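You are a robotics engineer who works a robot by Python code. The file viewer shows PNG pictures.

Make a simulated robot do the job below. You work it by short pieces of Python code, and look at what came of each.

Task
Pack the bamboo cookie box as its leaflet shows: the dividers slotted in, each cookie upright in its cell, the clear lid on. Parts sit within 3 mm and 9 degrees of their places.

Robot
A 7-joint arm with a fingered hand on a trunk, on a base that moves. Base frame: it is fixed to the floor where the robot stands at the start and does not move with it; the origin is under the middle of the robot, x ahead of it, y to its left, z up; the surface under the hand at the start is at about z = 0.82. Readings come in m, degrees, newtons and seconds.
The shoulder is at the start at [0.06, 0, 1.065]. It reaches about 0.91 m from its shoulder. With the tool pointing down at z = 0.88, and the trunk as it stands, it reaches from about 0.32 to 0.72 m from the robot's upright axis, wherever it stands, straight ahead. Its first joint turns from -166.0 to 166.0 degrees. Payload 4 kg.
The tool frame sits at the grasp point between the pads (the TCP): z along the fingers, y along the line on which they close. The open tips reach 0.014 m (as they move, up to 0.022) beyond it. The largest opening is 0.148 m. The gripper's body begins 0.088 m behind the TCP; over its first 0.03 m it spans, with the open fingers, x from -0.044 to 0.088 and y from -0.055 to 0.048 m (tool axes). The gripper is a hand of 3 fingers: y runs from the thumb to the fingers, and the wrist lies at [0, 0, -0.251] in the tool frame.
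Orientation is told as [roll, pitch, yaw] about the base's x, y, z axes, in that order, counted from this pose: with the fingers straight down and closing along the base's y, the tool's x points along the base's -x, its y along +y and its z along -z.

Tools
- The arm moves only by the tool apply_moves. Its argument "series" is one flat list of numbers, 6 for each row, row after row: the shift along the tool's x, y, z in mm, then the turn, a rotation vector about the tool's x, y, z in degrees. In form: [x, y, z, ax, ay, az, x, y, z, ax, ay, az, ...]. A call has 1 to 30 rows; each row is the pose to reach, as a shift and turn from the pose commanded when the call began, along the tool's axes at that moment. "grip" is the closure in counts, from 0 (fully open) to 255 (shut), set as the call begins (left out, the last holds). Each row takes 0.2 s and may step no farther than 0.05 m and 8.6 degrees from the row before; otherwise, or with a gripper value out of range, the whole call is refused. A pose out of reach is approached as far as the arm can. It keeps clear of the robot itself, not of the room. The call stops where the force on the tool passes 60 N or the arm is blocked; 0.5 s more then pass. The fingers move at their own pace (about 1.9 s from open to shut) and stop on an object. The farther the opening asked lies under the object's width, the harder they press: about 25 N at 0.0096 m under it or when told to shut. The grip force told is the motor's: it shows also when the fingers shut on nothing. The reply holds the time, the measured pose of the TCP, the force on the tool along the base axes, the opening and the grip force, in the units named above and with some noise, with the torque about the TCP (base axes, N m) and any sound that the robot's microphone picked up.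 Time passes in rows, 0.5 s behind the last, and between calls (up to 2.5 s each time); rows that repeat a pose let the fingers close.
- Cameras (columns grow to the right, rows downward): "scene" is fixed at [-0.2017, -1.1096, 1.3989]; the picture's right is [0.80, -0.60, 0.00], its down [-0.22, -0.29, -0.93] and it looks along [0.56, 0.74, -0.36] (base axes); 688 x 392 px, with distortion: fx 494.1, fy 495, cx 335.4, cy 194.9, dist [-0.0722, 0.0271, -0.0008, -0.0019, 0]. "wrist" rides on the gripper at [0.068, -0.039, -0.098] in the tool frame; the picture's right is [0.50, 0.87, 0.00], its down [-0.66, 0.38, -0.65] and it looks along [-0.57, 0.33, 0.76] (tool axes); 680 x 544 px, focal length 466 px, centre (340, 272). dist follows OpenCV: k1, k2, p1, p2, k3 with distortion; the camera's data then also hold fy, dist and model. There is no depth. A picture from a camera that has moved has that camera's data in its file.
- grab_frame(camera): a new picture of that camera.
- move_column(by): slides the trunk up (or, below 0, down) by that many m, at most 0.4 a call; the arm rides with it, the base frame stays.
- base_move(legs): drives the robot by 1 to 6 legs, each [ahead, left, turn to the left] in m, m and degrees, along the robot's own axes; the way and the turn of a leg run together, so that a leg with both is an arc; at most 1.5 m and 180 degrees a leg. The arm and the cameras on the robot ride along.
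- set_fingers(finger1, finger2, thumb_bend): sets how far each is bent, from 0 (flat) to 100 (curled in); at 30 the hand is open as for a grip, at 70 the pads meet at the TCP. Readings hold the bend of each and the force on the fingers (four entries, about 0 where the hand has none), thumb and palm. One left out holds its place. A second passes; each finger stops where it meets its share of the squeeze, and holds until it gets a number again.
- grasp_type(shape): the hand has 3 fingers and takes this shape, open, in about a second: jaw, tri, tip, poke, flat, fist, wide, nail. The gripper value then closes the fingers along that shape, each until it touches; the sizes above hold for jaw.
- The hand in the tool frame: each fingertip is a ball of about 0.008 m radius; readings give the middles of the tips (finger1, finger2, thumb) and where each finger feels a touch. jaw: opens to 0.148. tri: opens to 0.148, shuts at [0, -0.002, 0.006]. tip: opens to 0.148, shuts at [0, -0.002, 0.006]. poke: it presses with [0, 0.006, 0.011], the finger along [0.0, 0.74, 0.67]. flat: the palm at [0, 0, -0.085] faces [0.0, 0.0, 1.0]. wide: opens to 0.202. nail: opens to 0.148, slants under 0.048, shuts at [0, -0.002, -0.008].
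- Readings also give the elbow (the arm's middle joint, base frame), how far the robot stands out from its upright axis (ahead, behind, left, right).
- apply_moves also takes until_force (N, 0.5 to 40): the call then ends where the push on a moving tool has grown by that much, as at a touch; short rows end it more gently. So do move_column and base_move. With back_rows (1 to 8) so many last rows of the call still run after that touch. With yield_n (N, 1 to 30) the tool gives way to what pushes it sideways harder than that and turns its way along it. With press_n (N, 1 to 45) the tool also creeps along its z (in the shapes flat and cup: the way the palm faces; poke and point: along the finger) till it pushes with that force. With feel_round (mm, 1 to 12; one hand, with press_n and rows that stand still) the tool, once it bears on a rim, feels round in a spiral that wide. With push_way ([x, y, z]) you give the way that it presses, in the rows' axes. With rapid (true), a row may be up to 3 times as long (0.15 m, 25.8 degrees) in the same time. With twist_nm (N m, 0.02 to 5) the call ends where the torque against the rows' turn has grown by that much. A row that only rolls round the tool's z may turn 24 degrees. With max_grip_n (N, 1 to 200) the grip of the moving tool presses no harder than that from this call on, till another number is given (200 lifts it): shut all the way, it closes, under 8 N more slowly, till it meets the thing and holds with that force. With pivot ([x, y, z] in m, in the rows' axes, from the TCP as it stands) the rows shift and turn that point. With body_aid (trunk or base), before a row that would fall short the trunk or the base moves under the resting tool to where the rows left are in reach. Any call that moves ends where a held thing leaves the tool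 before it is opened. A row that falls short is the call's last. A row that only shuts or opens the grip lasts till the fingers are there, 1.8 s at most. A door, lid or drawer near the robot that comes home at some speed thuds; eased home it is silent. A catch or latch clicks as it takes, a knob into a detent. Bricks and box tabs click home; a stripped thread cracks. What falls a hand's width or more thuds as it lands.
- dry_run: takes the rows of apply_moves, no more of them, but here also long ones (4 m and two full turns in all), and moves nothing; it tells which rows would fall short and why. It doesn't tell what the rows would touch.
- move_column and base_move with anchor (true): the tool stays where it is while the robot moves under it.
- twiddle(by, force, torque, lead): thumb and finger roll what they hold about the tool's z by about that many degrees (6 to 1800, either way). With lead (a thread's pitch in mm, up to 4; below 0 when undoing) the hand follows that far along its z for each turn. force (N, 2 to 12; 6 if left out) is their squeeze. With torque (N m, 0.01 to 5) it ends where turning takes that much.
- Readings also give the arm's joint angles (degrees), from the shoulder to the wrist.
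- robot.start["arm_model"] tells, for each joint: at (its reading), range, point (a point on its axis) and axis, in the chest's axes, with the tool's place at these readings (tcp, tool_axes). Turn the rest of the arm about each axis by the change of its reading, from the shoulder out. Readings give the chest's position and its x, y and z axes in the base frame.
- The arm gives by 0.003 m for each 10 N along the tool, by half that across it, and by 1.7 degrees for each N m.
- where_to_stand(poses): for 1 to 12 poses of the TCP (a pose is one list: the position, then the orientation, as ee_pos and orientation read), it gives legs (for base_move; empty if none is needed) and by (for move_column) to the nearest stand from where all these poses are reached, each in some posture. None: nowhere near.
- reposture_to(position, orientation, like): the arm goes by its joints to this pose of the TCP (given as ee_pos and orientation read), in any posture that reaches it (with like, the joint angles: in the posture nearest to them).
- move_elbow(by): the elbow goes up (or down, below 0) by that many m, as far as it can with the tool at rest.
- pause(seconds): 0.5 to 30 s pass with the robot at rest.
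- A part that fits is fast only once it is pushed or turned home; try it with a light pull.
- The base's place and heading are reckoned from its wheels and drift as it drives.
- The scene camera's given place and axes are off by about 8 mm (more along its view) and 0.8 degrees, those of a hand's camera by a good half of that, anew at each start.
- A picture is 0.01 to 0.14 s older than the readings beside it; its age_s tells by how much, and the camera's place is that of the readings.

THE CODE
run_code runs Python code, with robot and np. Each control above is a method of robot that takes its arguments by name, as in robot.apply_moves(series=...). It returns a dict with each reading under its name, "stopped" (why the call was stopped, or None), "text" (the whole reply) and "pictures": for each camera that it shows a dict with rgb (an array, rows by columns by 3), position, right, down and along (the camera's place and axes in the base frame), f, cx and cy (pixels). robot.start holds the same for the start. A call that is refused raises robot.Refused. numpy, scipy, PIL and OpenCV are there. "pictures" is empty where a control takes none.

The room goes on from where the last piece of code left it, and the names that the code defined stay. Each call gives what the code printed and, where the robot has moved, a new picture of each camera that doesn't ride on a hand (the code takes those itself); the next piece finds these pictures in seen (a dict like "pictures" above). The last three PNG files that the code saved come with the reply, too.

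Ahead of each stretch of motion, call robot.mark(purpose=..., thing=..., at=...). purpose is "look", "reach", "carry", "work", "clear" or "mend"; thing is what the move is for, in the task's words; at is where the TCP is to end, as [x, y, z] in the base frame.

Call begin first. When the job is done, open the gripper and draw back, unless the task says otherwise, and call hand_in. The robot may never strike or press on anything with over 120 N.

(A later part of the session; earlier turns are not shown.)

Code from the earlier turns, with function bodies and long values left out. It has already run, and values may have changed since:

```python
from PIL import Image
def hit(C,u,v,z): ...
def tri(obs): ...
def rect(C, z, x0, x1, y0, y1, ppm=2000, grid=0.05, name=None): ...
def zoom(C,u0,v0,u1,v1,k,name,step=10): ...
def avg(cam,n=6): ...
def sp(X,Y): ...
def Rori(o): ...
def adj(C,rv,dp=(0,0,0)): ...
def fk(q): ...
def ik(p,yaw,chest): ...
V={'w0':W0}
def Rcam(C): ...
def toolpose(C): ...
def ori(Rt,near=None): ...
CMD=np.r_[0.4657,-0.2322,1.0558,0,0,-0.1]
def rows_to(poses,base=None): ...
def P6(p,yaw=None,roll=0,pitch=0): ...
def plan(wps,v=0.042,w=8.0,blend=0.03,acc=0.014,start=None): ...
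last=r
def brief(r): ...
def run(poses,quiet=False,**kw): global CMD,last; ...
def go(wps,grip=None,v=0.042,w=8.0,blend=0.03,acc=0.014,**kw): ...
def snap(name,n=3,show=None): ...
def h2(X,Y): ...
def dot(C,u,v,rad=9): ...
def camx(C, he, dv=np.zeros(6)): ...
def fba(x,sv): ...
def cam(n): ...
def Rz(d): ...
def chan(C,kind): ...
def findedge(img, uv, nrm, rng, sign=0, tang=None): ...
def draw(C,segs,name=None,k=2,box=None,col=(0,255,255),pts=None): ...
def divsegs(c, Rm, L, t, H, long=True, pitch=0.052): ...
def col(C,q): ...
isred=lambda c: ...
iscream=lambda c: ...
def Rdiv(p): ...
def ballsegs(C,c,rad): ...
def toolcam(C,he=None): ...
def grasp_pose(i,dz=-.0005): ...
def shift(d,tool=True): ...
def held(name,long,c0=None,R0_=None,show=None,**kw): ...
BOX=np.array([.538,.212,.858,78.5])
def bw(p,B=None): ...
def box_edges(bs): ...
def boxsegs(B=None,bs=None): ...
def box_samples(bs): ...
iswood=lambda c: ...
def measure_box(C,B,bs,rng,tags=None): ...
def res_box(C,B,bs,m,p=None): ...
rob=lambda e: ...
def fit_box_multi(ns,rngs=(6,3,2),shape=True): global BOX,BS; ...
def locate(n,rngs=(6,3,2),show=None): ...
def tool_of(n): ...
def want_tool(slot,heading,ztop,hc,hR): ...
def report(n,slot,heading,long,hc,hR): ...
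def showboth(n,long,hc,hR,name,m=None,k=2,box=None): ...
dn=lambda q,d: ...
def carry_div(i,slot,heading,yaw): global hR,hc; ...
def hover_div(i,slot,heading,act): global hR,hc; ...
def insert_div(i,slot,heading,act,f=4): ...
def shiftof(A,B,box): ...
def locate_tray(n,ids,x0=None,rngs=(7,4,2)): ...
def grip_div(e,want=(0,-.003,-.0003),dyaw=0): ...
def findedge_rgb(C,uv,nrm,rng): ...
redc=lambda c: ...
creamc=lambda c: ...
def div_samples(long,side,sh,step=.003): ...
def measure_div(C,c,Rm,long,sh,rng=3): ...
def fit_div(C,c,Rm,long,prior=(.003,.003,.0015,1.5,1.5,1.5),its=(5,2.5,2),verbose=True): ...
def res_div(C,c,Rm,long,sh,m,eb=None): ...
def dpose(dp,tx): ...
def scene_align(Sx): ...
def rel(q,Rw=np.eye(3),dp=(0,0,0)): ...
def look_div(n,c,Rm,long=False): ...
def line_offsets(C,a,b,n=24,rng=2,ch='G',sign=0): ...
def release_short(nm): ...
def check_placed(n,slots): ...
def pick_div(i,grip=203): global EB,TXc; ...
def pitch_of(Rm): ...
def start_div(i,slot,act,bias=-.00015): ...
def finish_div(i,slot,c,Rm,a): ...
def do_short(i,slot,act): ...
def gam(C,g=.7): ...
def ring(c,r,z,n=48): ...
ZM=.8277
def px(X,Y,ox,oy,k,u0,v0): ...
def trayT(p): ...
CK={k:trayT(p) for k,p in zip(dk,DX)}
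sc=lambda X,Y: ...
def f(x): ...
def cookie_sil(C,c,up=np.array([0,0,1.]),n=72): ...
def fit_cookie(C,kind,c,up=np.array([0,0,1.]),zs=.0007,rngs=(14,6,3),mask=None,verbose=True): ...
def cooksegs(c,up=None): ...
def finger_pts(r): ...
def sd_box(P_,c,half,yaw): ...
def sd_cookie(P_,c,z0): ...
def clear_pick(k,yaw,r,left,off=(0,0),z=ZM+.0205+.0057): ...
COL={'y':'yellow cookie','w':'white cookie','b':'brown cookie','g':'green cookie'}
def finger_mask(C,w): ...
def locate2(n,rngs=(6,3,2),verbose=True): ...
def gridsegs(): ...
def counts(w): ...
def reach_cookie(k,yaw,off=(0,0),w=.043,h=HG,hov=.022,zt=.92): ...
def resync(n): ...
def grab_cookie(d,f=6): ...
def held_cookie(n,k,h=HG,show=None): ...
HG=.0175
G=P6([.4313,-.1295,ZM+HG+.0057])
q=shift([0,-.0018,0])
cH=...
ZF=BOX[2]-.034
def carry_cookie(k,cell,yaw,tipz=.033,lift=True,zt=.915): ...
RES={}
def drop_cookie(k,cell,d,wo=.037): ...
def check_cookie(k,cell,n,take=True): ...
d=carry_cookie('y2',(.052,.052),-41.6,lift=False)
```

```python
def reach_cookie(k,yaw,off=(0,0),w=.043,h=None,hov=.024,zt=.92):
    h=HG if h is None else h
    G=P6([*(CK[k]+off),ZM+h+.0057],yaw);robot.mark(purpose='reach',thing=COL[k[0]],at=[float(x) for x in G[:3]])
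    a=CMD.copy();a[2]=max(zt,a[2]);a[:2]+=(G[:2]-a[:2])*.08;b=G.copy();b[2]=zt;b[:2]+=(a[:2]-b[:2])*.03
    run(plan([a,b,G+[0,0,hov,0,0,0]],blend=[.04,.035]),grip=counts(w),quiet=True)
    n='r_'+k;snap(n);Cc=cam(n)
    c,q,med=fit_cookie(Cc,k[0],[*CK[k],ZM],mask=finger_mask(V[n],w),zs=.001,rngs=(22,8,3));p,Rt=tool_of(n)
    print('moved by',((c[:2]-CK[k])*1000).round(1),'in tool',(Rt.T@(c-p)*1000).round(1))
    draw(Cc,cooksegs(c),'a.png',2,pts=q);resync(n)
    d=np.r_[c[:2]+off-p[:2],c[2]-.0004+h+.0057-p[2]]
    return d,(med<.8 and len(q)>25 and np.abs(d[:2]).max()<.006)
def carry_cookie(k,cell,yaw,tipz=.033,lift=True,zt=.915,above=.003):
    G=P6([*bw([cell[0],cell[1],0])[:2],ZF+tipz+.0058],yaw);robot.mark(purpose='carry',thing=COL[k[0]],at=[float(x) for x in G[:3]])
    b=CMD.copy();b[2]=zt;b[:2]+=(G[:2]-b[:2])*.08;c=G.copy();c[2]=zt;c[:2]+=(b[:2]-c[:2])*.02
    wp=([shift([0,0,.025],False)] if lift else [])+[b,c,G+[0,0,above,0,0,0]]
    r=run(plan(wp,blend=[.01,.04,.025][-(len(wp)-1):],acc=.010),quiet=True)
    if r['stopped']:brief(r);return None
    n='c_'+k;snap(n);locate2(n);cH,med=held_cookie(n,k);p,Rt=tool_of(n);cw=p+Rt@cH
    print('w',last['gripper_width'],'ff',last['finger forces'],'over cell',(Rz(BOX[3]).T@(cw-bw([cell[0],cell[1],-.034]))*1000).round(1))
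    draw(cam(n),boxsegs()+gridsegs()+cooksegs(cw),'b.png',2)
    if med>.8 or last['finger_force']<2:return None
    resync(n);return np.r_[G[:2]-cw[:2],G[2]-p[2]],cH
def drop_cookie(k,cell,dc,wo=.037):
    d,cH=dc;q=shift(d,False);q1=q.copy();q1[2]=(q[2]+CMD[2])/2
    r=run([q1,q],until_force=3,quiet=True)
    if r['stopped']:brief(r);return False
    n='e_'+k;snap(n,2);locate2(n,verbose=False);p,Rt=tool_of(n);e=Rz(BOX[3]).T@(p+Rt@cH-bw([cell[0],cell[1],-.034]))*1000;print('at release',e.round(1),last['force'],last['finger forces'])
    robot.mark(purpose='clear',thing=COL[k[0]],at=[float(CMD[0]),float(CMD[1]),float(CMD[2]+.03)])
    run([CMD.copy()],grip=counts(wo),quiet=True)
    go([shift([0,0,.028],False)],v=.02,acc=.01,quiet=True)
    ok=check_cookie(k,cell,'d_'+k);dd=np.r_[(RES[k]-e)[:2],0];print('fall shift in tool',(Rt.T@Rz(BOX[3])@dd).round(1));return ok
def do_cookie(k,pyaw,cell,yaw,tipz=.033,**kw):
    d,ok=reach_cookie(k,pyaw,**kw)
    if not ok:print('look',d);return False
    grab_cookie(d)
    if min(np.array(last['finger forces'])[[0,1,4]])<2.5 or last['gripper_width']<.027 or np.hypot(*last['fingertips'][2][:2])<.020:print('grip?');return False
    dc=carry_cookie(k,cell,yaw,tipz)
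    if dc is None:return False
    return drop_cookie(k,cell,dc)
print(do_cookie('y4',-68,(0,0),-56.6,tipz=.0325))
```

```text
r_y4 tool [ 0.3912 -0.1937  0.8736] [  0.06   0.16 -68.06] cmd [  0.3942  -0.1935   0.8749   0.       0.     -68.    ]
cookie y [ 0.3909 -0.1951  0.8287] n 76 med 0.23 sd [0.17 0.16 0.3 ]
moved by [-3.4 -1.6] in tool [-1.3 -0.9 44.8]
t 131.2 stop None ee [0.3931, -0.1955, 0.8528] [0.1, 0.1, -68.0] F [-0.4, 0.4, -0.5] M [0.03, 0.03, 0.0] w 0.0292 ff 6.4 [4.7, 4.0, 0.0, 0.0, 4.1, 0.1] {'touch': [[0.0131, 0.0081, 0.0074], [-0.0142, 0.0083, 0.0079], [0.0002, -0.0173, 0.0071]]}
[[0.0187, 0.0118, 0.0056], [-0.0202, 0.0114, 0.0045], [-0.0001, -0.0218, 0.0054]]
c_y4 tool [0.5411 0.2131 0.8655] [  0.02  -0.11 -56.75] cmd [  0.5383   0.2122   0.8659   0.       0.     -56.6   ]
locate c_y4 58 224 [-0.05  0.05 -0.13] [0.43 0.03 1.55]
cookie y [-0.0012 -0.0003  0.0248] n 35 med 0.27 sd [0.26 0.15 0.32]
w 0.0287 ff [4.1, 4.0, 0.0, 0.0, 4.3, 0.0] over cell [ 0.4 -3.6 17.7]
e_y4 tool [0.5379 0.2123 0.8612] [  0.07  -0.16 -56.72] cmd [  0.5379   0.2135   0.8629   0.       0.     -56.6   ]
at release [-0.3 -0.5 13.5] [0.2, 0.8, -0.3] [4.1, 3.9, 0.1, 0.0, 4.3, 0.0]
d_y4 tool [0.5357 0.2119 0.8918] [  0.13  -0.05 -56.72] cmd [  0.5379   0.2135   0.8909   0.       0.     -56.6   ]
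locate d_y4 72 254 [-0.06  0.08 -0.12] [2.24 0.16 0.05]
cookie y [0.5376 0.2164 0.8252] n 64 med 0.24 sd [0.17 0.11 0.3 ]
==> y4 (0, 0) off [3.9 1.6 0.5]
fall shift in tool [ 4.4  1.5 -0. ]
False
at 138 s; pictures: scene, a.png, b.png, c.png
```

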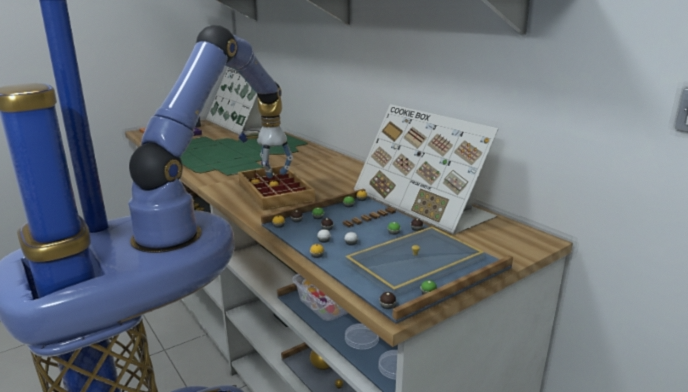

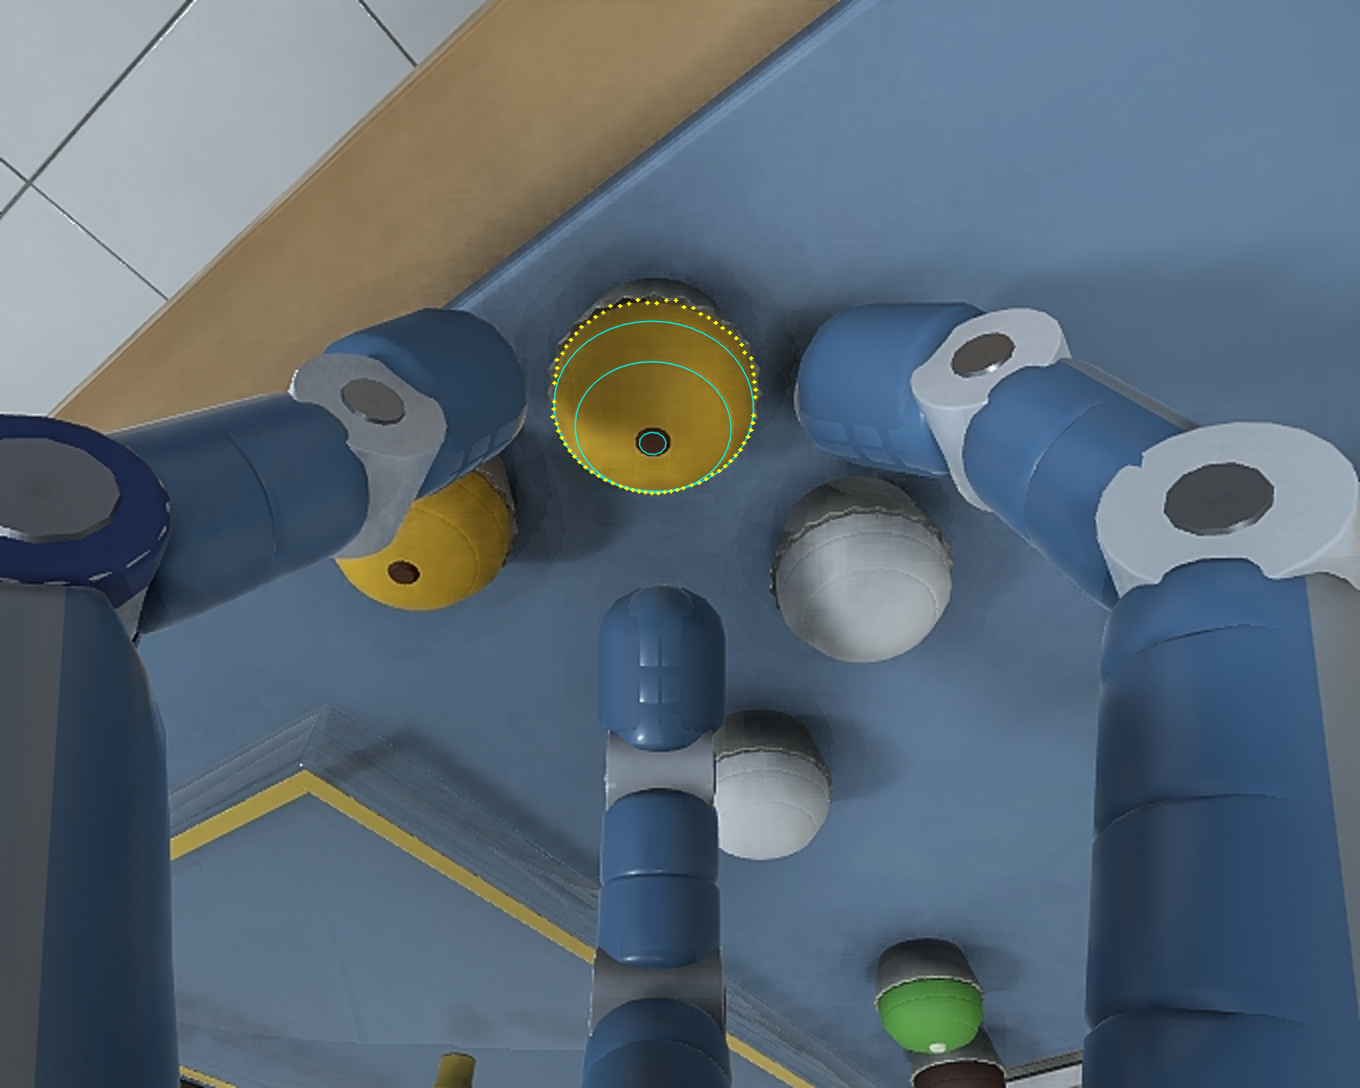

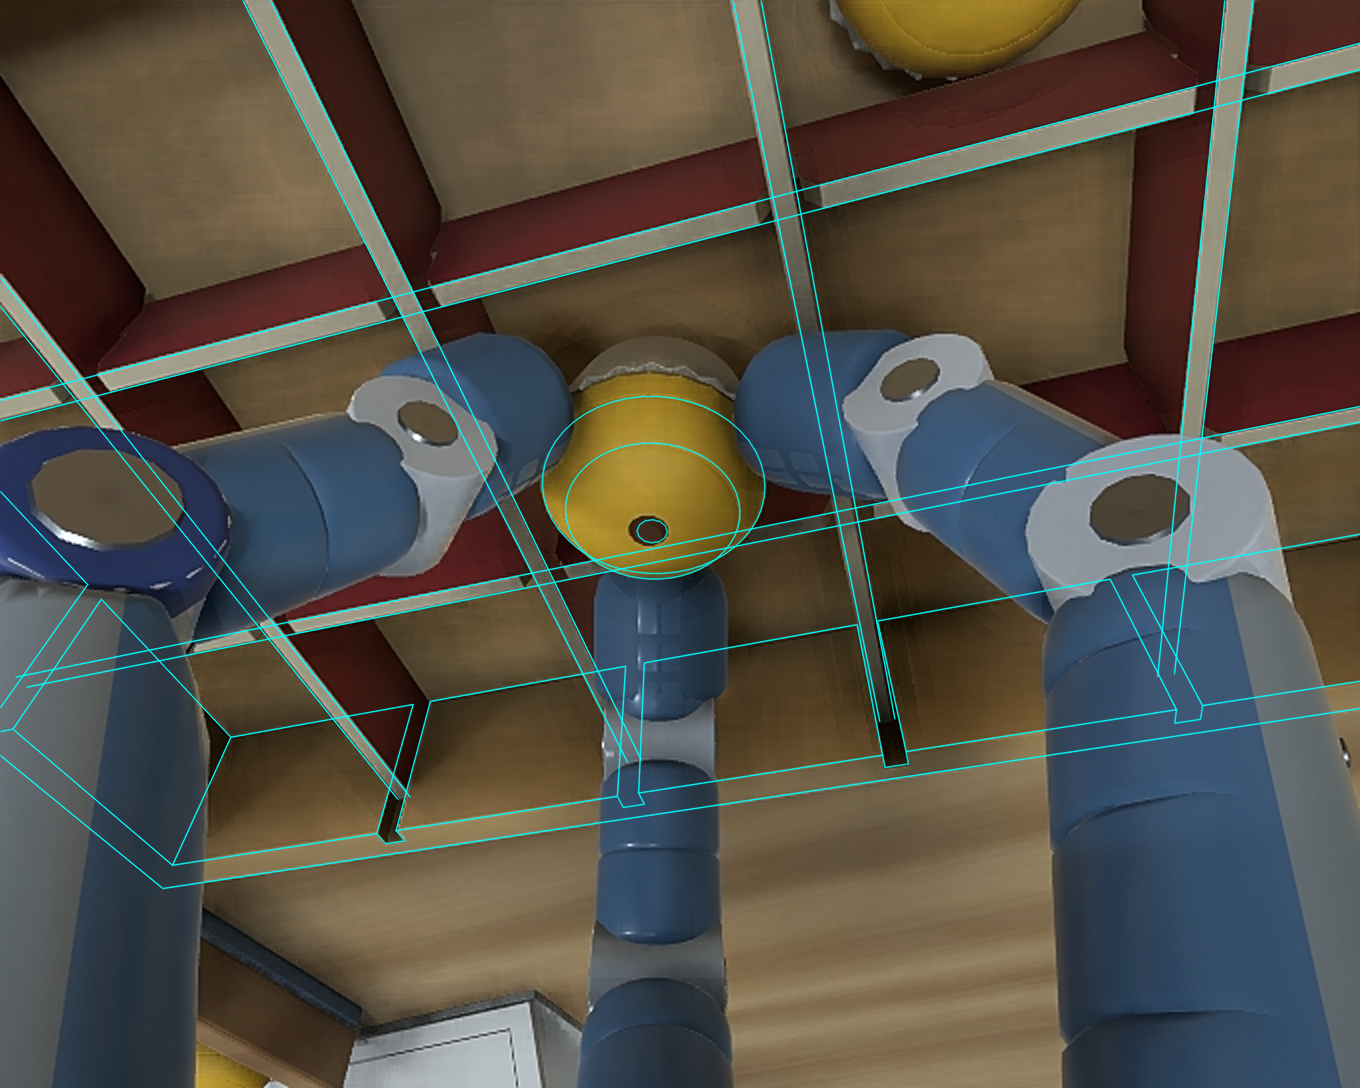

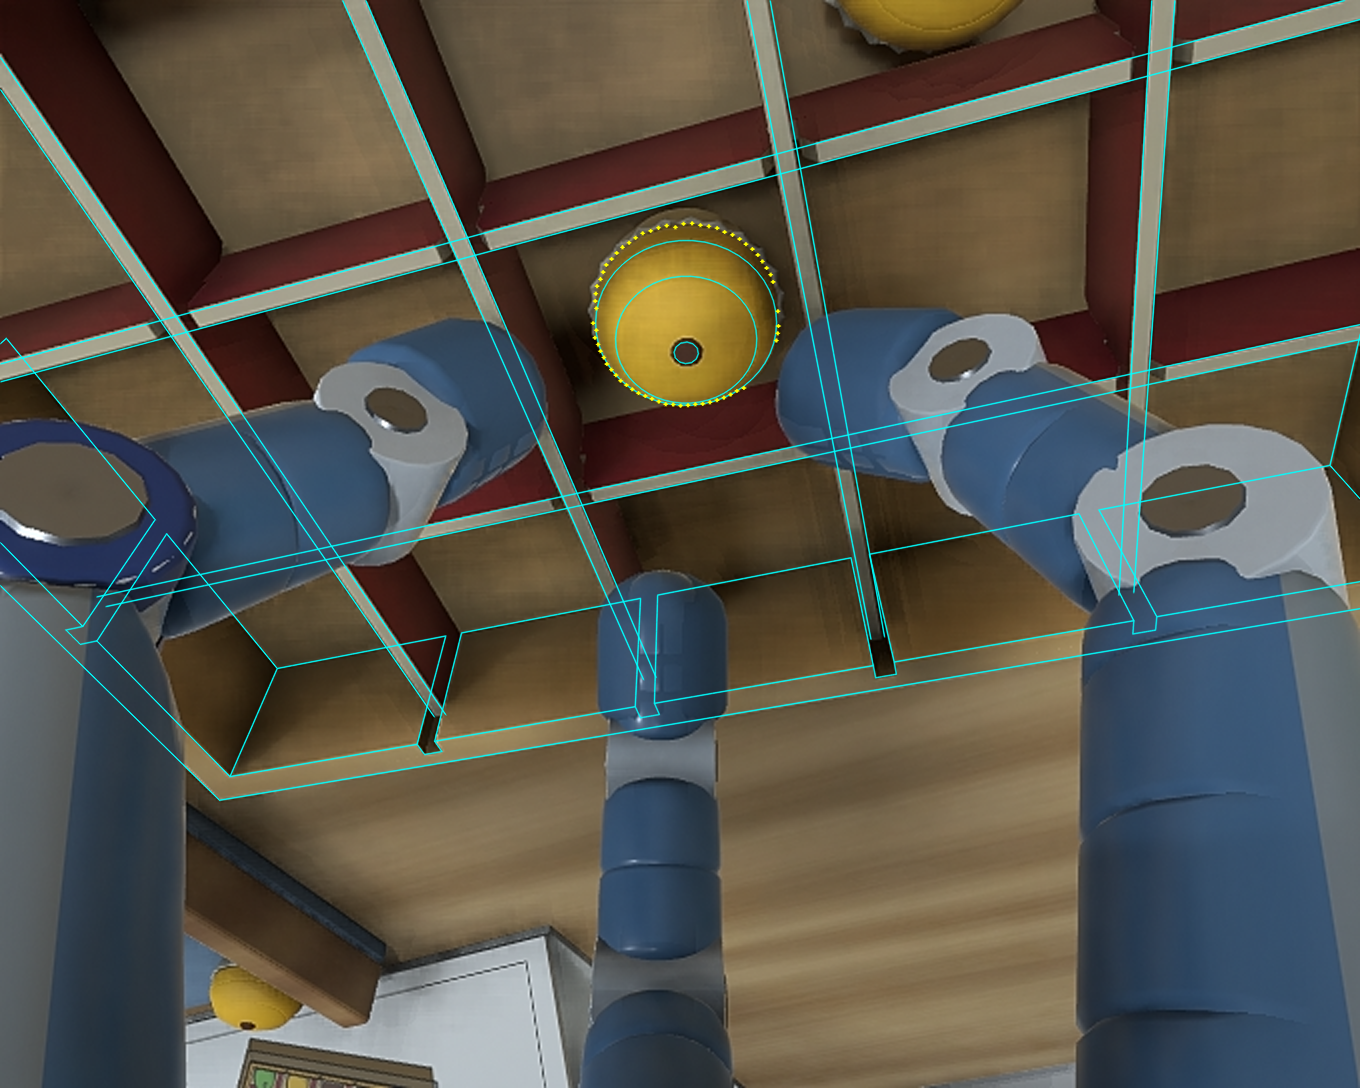

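```python
def nudge(k,cell,tipz=.0305,w=.015):
    e=RES[k]/1000;c=bw([cell[0]+e[0],cell[1]+e[1],0]);t=bw([cell[0],cell[1],0])
    G=P6([c[0],c[1],ZF+tipz+.0058]);robot.mark(purpose='mend',thing=COL[k[0]],at=[float(t[0]),float(t[1]),float(G[2])])
    z0=CMD[2]-G[2]
    run([G+[0,0,z,0,0,0] for z in (z0-.004,z0*.55,.010,.006)],grip=counts(w),quiet=True)
    n='n_'+k;snap(n,2);locate2(n);resync(n);print(last['fingertips'])
    r=run([G+[0,0,z,0,0,0] for z in (.004,.0025,.0012,0)],until_force=1.5)
    n='n2_'+k;snap(n,2);locate2(n);p,Rt=tool_of(n);print('tool in cell',(Rz(BOX[3]).T@(p-bw([cell[0],cell[1],-.034]))*1000).round(1))
    Image.fromarray(V[n]['rgb']).resize((1360,1088),Image.LANCZOS).save('b.png')
    d=np.r_[t[:2]-p[:2],0];q=CMD.copy()
    run([q+np.r_[d*f,0,0,0] for f in (.3,.7,1)])
    go([shift([0,0,.026],False)],v=.02,acc=.008,quiet=True,grip=counts(.037))
    return check_cookie(k,cell,'d2_'+k)
print(nudge('y4',(0,0)))
```

```text
n_y4 tool [0.5378 0.2169 0.8667] [  0.05  -0.09 -56.74] cmd [  0.5376   0.2164   0.8669   0.       0.     -56.6   ]
locate n_y4 53 233 [-0.03  0.05 -0.13] [-0.32  0.58 -0.15]
[[0.013, 0.0069, 0.0047], [-0.0131, 0.0076, 0.0045], [0.0007, -0.017, 0.0051]]
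t 141.0 stop stopped in row 4: the force on the tool changed by as much as was asked; the commanded pose now lies on the row's line, as far along as the tool got ee [0.5374, 0.2155, 0.862] [0.2, -0.1, -56.6] F [1.2, 0.1, 1.4] M [0.01, 0.02, 0.0] w 0.0158 ff 0.1 [0.4, 0.4, 0.0, 0.0, 0.2, 0.0] {'touch': [[0.0101, 0.0051, 0.0115], [-0.0107, 0.0047, 0.0115], None]}
n2_y4 tool [0.5383 0.2152 0.8611] [  0.12  -0.09 -56.75] cmd [  0.5374   0.2155   0.862    0.       0.     -56.6   ]
locate n2_y4 53 221 [-0.06  0.06 -0.12] [-0.37  0.98  0.09]
tool in cell [ 3.8  1.2 36.6]
t 141.7 stop None ee [0.5377, 0.213, 0.8612] [0.2, -0.1, -56.6] F [-1.1, 0.2, 2.0] M [0.02, -0.03, -0.02] w 0.0147 ff 0.0 [1.6, 0.0, 0.0, 0.1, 0.1, 0.1] {'touch': [[0.0109, 0.0064, 0.0138], None, None]}
d2_y4 tool [0.5381 0.2108 0.8864] [  0.06  -0.13 -56.75] cmd [  0.5379   0.2115   0.888    0.       0.     -56.6   ]
locate d2_y4 69 254 [-0.01  0.04 -0.12] [0.02 1.14 1.32]
cookie y [0.538  0.2135 0.8254] n 72 med 0.24 sd [0.16 0.1  0.28]
==> y4 (0, 0) off [1.2 0.6 0.8]
True
at 143 s; pictures: scene, b.png, c.png
```

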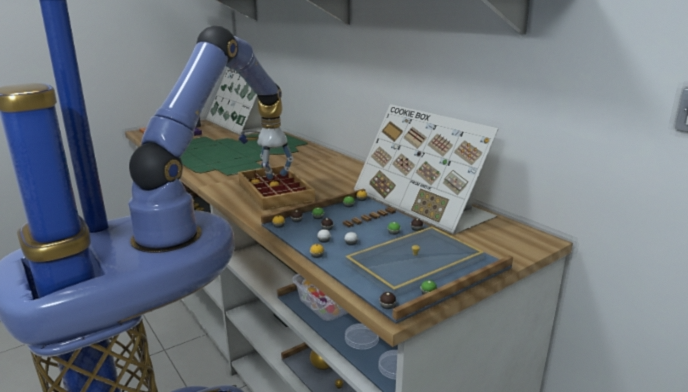

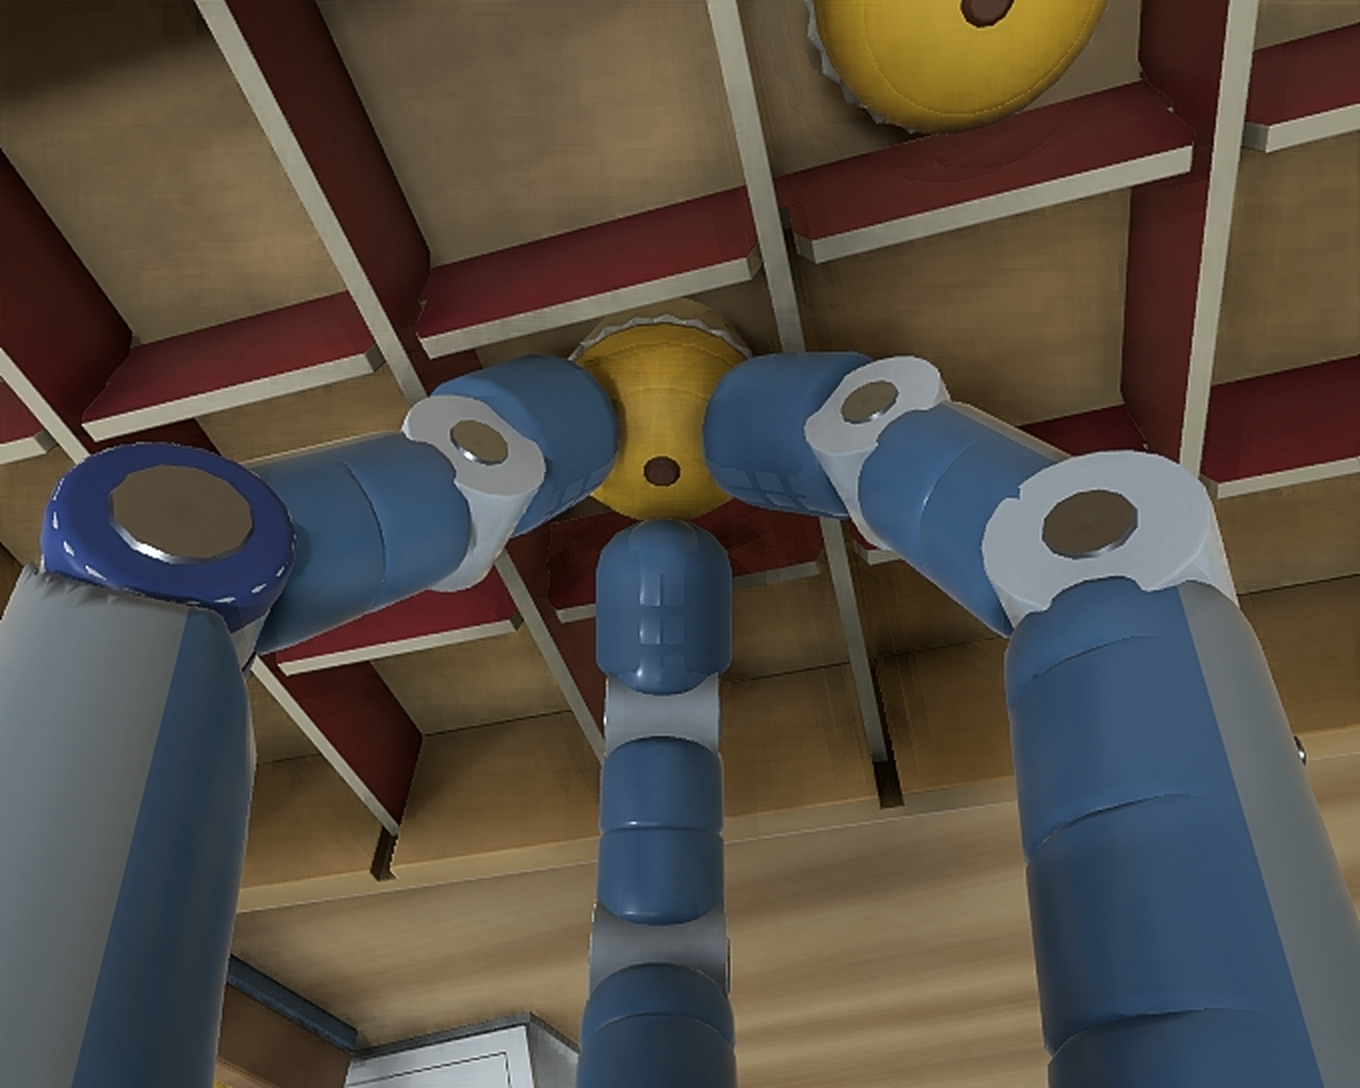

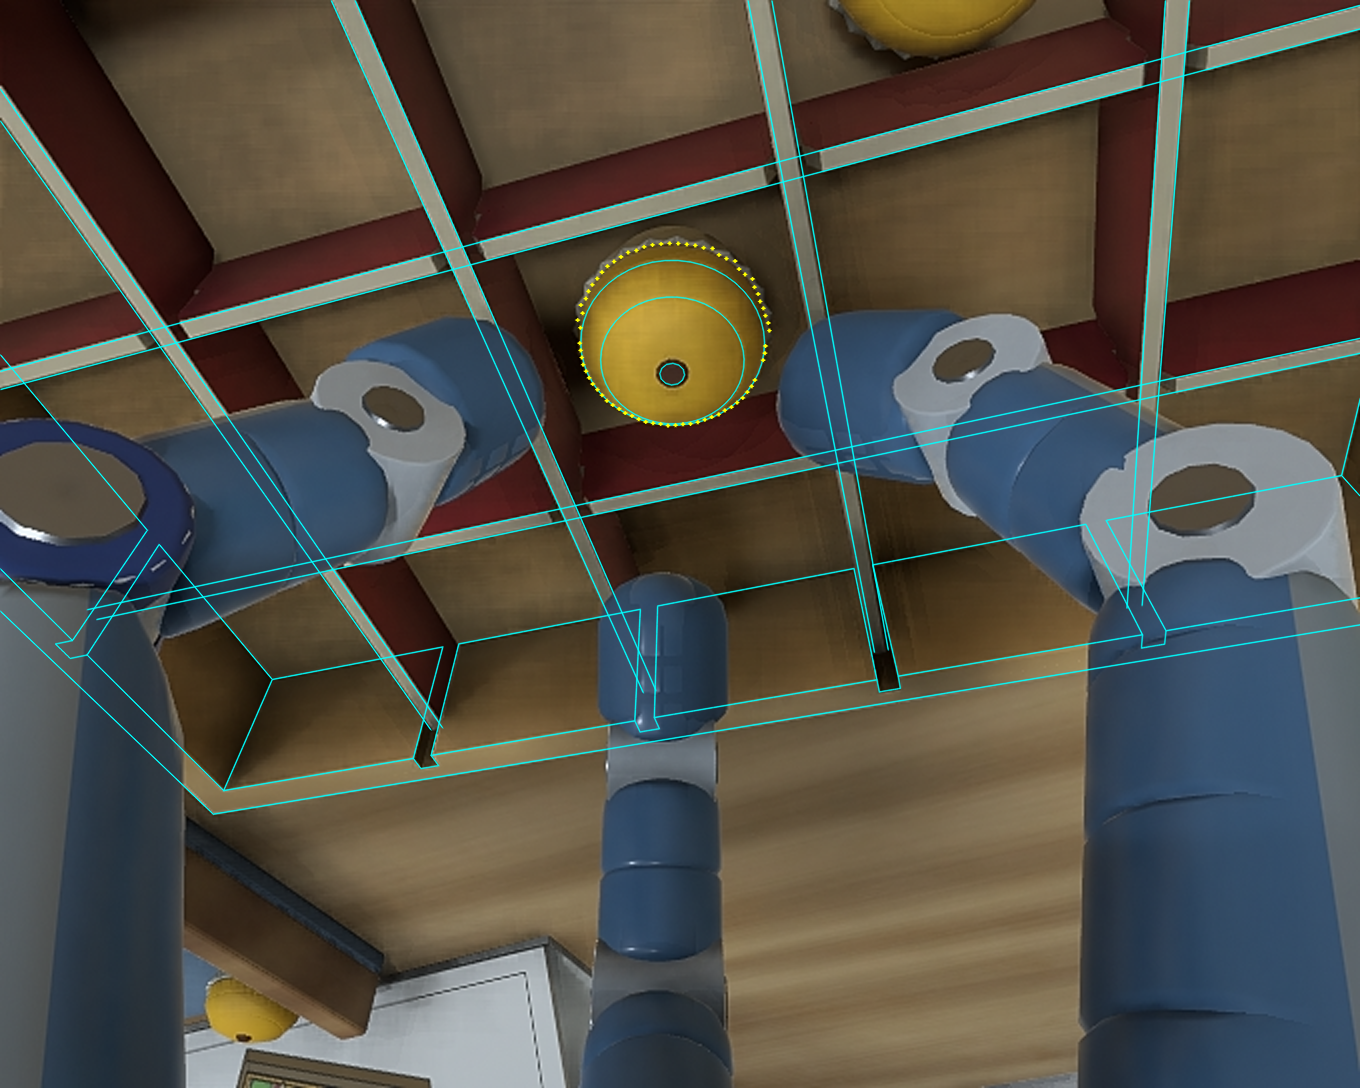

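```python
for k in('y5','w1','w2'):
    c,q,med=fit_cookie(cam('r_y4'),k[0],[*CK[k],ZM],mask=finger_mask(V['r_y4'],.043),zs=.0003,rngs=(16,6,3));print(k,((c[:2]-CK[k])*1000).round(1))
    if k=='y5':CK[k]=c[:2]
def drop_cookie(k,cell,dc,wo=.037,fl=1.2):
    d,cH=dc;q=shift(d,False);q1=q.copy();q1[2]=(q[2]+CMD[2])/2
    r=run([q1,q],quiet=True,max_grip_n=fl)
    if r['stopped']:brief(r);return False
    n='e_'+k;snap(n,2);locate2(n,verbose=False);p,Rt=tool_of(n);c2,_=held_cookie(n,k);e=Rz(BOX[3]).T@(p+Rt@c2-bw([cell[0],cell[1],-.034]))*1000;print('at release',e.round(1),last['force'],last['finger forces'],last['gripper_width'],last['fingertips'])
    robot.mark(purpose='clear',thing=COL[k[0]],at=[float(CMD[0]),float(CMD[1]),float(CMD[2]+.03)])
    run([CMD.copy()],grip=counts(wo),quiet=True,max_grip_n=6)
    go([shift([0,0,.028],False)],v=.02,acc=.01,quiet=True)
    ok=check_cookie(k,cell,'d_'+k);dd=np.r_[(RES[k]-e)[:2],0];print('fall shift in tool',(Rt.T@Rz(BOX[3])@dd).round(1));return ok
print(do_cookie('y5',-45,(-.052,.052),-41.6))
```

```text
cookie y [ 0.3863 -0.2456  0.8278] n 43 med 0.23 sd [0.18 0.26 0.28]
y5 [-3.3 -3.4]
cookie w [ 0.4467 -0.1899  0.828 ] n 65 med 0.25 sd [0.27 0.12 0.25]
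w1 [-3.5 -0.8]
cookie w [ 0.4923 -0.2446  0.8277] n 49 med 0.19 sd [0.43 0.25 0.29]
w2 [-2. -1.]
r_y5 tool [ 0.3841 -0.2451  0.8741] [  0.18   0.02 -45.26] cmd [  0.3863  -0.2456   0.8749   0.       0.     -45.    ]
cookie y [ 0.3848 -0.2451  0.8274] n 76 med 0.21 sd [0.22 0.08 0.3 ]
moved by [-1.4  0.4] in tool [-0.6  0.4 46.7]
t 148.6 stop None ee [0.3847, -0.2451, 0.8508] [0.2, -0.1, -45.0] F [0.6, -0.5, 0.2] M [0.0, -0.01, 0.0] w 0.0281 ff 5.9 [4.5, 4.6, 0.0, 0.1, 4.2, 0.0] {'touch': [[0.0152, 0.0096, 0.008], [-0.0146, 0.0083, 0.0071], [-0.0001, -0.0145, 0.0069]]}
[[0.0199, 0.0112, 0.0059], [-0.0193, 0.0117, 0.0058], [-0.0004, -0.0208, 0.0057]]
c_y5 tool [0.4799 0.1702 0.8664] [  0.01  -0.16 -41.87] cmd [  0.477    0.1717   0.8664   0.       0.     -41.6   ]
locate c_y5 151 183 [-0.04 -0.08 -0.01] [0.27 0.51 0.5 ]
cookie y [0.0006 0.0007 0.0217] n 33 med 0.29 sd [0.25 0.14 0.3 ]
w 0.0284 ff [4.0, 4.9, 0.0, 0.0, 4.6, 0.0] over cell [ 0.5 -3.2 20.6]
e_y5 tool [0.4761 0.1714 0.8639] [  0.09  -0.17 -41.79] cmd [  0.4769   0.1708   0.8634   0.       0.     -41.6   ]
cookie y [0.0009 0.0002 0.0213] n 36 med 0.26 sd [0.22 0.12 0.27]
at release [-1.   0.5 17. ] [-0.1, 0.3, 0.7] [1.0, 1.2, 0.1, 0.1, 1.7, 0.1] 0.0308 [[0.0194, 0.0107, 0.0056], [-0.0194, 0.0114, 0.0047], [0.0002, -0.0221, 0.0063]]
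d_y5 tool [0.4747 0.1699 0.89  ] [  0.06  -0.17 -41.82] cmd [  0.4769   0.1708   0.8914   0.       0.     -41.6   ]
locate d_y5 162 209 [-0.02 -0.12 -0.04] [0.67 0.23 0.22]
cookie y [0.4774 0.1702 0.8254] n 74 med 0.26 sd [0.19 0.07 0.28]
==> y5 (-0.052, 0.052) off [-1.4 -0.7  0.7]
fall shift in tool [-1.3  0.2  0. ]
True
at 155 s; pictures: scene, a.png, b.png, c.png
```

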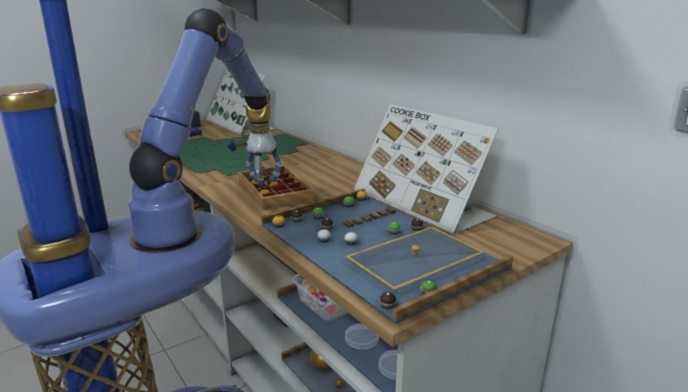

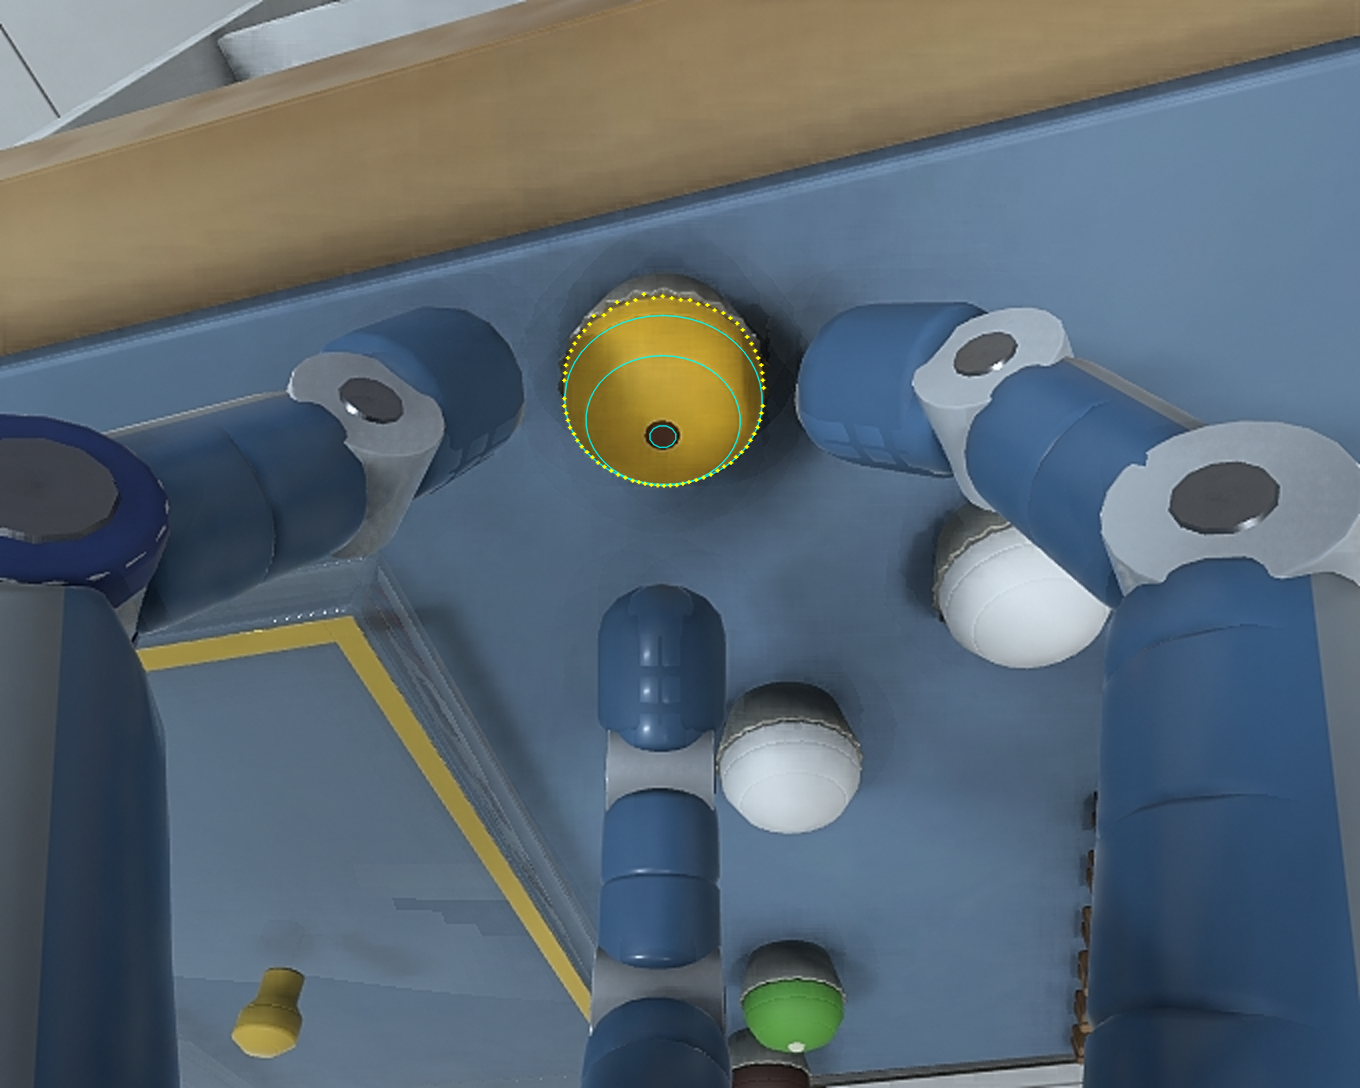

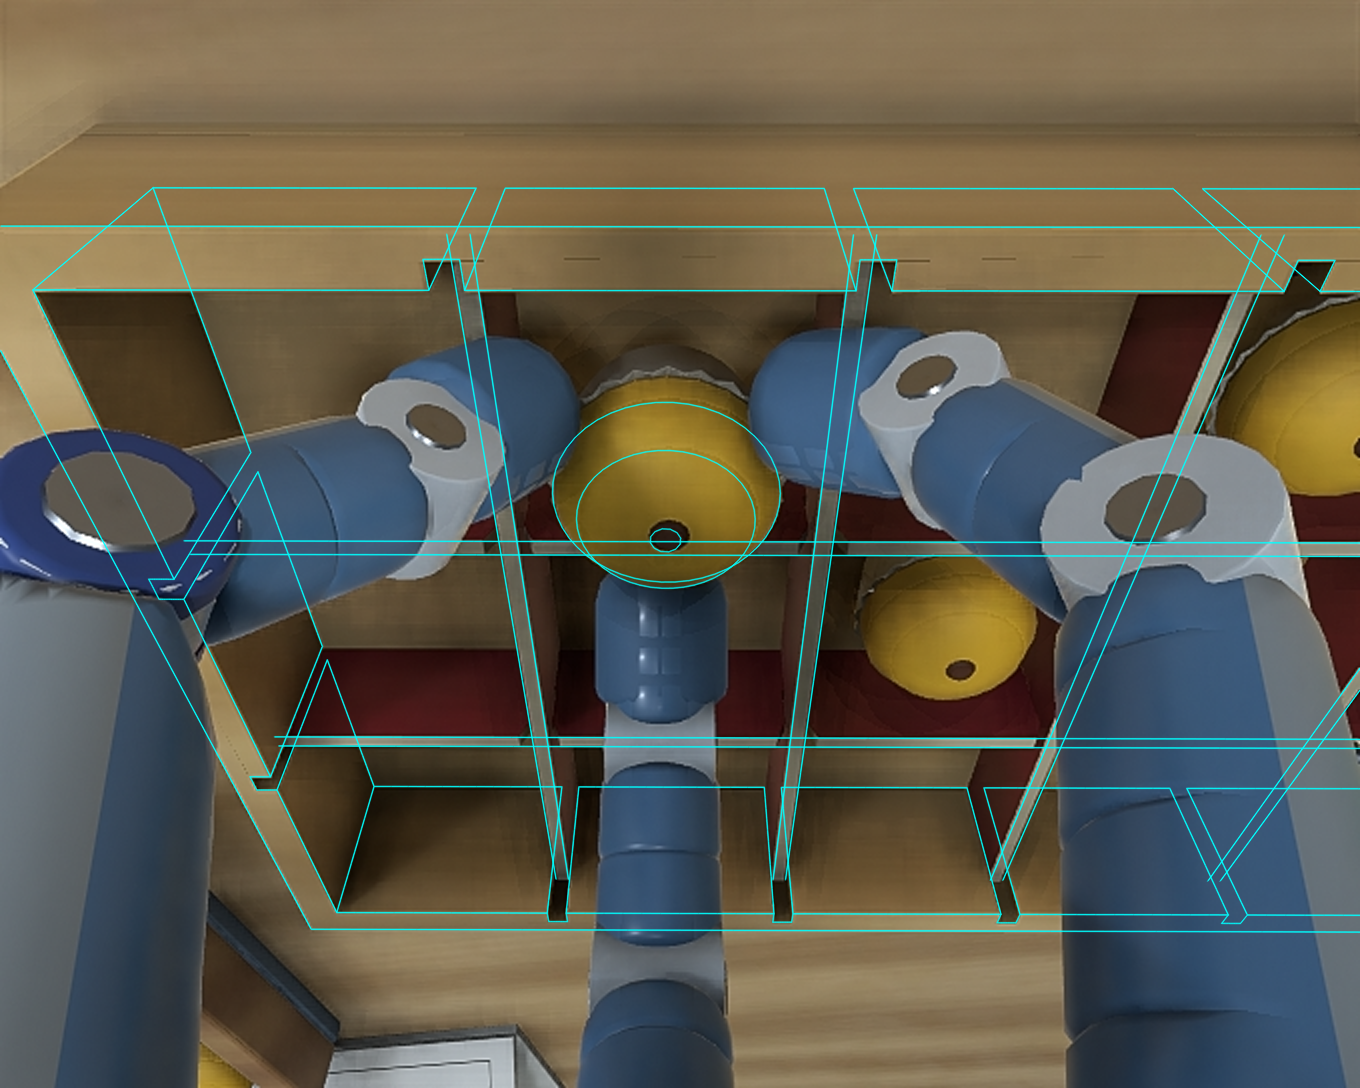

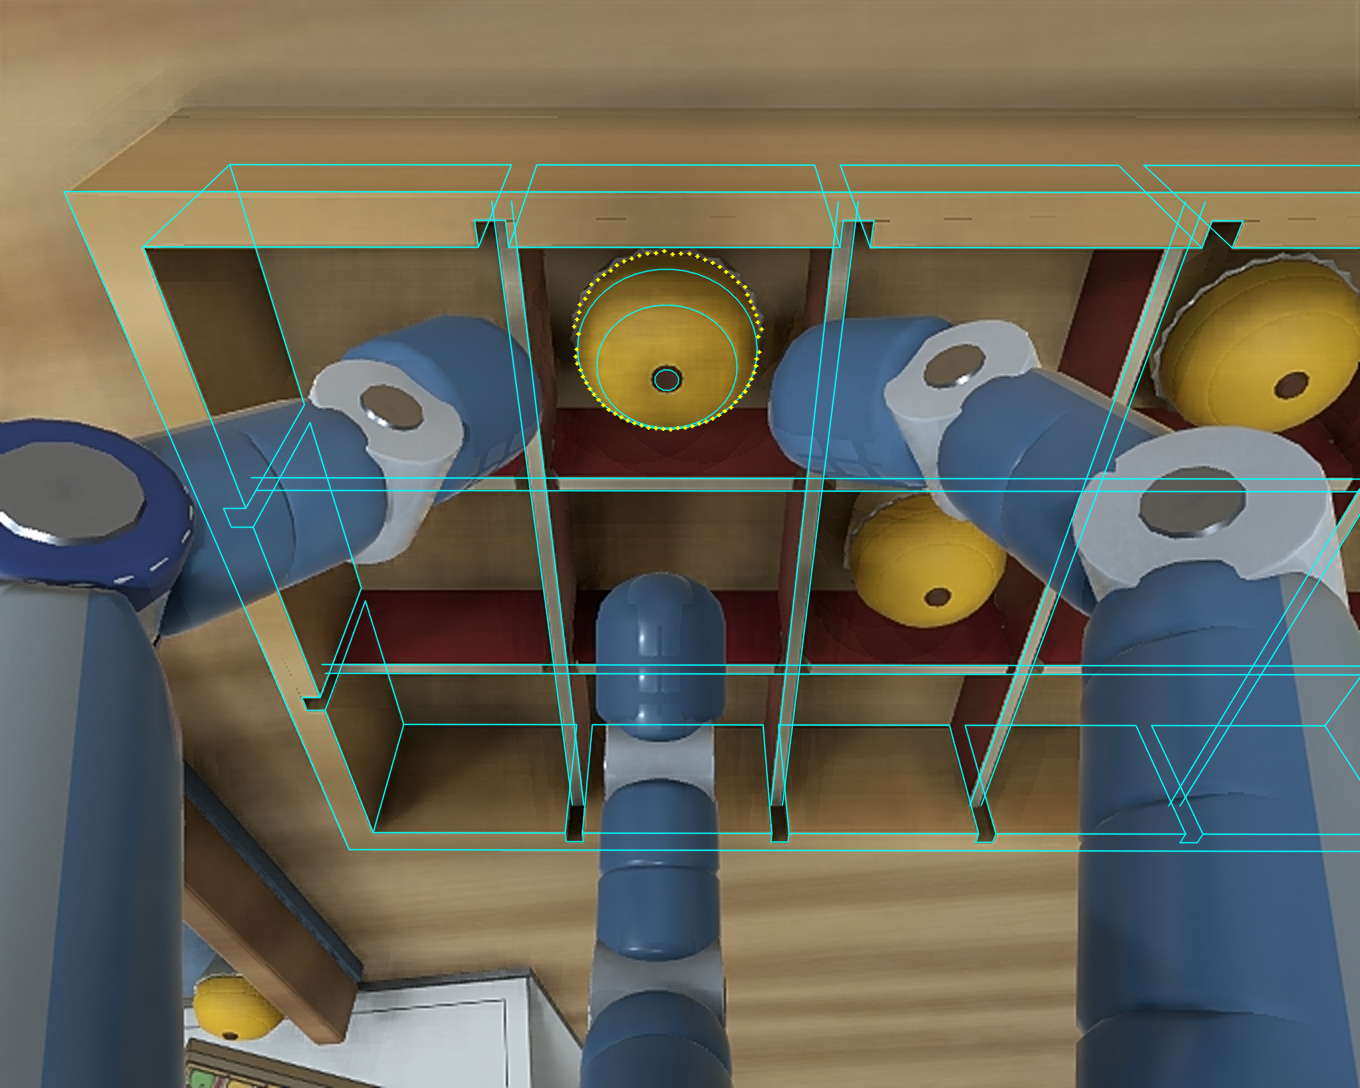

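```python
def reach_cookie(k,yaw,off=(0,0),w=.043,h=None,hov=.024,zt=.92):
    h=HG if h is None else h
    G=P6([*(CK[k]+off),ZM+h+.0057],yaw);robot.mark(purpose='reach',thing=COL[k[0]],at=[float(x) for x in G[:3]])
    a=CMD.copy();a[2]=max(zt,a[2]);a[:2]+=(G[:2]-a[:2])*.08;b=G.copy();b[2]=zt;b[:2]+=(a[:2]-b[:2])*.03
    run(plan([a,b,G+[0,0,hov,0,0,0]],blend=[.04,.035]),grip=counts(w),quiet=True)
    n='r_'+k;snap(n);Cc=cam(n)
    c,q,med=fit_cookie(Cc,k[0],[*CK[k],ZM],mask=finger_mask(V[n],w),zs=.001,rngs=(22,8,3));p,Rt=tool_of(n)
    print('moved by',((c[:2]-CK[k])*1000).round(1),'in tool',(Rt.T@(c-p)*1000).round(1))
    draw(Cc,cooksegs(c),'a.png',2,pts=q)
    d=np.r_[c[:2]+off-p[:2],c[2]-.0004+h+.0057-p[2]]
    return d,(med<.8 and len(q)>25 and np.abs(d[:2]).max()<.006)
def sheet():
    ims=[np.array(Image.open(f).resize((850,680),Image.LANCZOS)) for f in('a.png','c.png')]
    import os
    for f in('a.png','b.png','c.png'):os.remove(f)
    Image.fromarray(np.hstack(ims)).save('s.png')
ok=do_cookie('y1',-121.5,(.052,-.052),-101.6);print(ok);sheet()
```

```text
r_y1 tool [ 0.4049 -0.0414  0.8749] [  -0.11    0.07 -121.56] cmd [   0.406    -0.041     0.8749    0.        0.     -121.5   ]
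cookie y [ 0.4003 -0.0411  0.8288] n 67 med 0.18 sd [0.06 0.24 0.33]
moved by [-5.7 -0.2] in tool [-2.3 -4.1 46.1]
t 160.5 stop None ee [0.4014, -0.0407, 0.8506] [0.1, 0.1, -121.4] F [1.0, 0.2, 0.7] M [-0.03, 0.02, 0.01] w 0.029 ff 5.7 [3.4, 3.4, 0.0, 0.0, 3.7, 0.1] {'touch': [[0.0161, 0.0088, 0.0083], [-0.0144, 0.0087, 0.0069], [0.0001, -0.0149, 0.0073]]}
[[0.0194, 0.012, 0.0057], [-0.0194, 0.0106, 0.0048], [0.0003, -0.0209, 0.0058]]
c_y1 tool [0.5993 0.253  0.8674] [   0.09    0.27 -101.6 ] cmd [   0.5997    0.2527    0.8664    0.        0.     -101.6   ]
locate c_y1 80 152 [-0.15 -0.   -0.15] [ 0.82  0.38 -0.8 ]
cookie y [0.0011 0.0014 0.0227] n 33 med 0.28 sd [0.26 0.14 0.31]
w 0.028 ff [3.9, 4.3, 0.0, 0.0, 4.8, 0.0] over cell [ 1.9 -1.7 19.3]
e_y1 tool [0.5965 0.2526 0.8641] [   0.21    0.4  -101.74] cmd [   0.598     0.2518    0.8634    0.        0.     -101.6   ]
cookie y [0.0007 0.0015 0.0236] n 32 med 0.3 sd [0.28 0.15 0.34]
at release [ 0.5 -0.2 15.3] [0.2, -0.9, -0.3] [1.4, 1.5, 0.0, 0.0, 1.2, 0.1] 0.0292 [[0.0198, 0.0116, 0.0054], [-0.0189, 0.0115, 0.0062], [0.0004, -0.0208, 0.0062]]
d_y1 tool [0.5971 0.251  0.8925] [   0.22    0.36 -101.71] cmd [   0.598     0.2518    0.8914    0.        0.     -101.6   ]
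locate d_y1 84 179 [-0.13  0.05 -0.05] [ 0.61  1.18 -0.4 ]
cookie y [0.597  0.2516 0.8253] n 74 med 0.26 sd [0.08 0.18 0.29]
==> y1 (0.052, -0.052) off [-1.6  2.5  0.6]
fall shift in tool [-2.1 -2.7 -0. ]
False
at 167 s; pictures: scene, s.png
```

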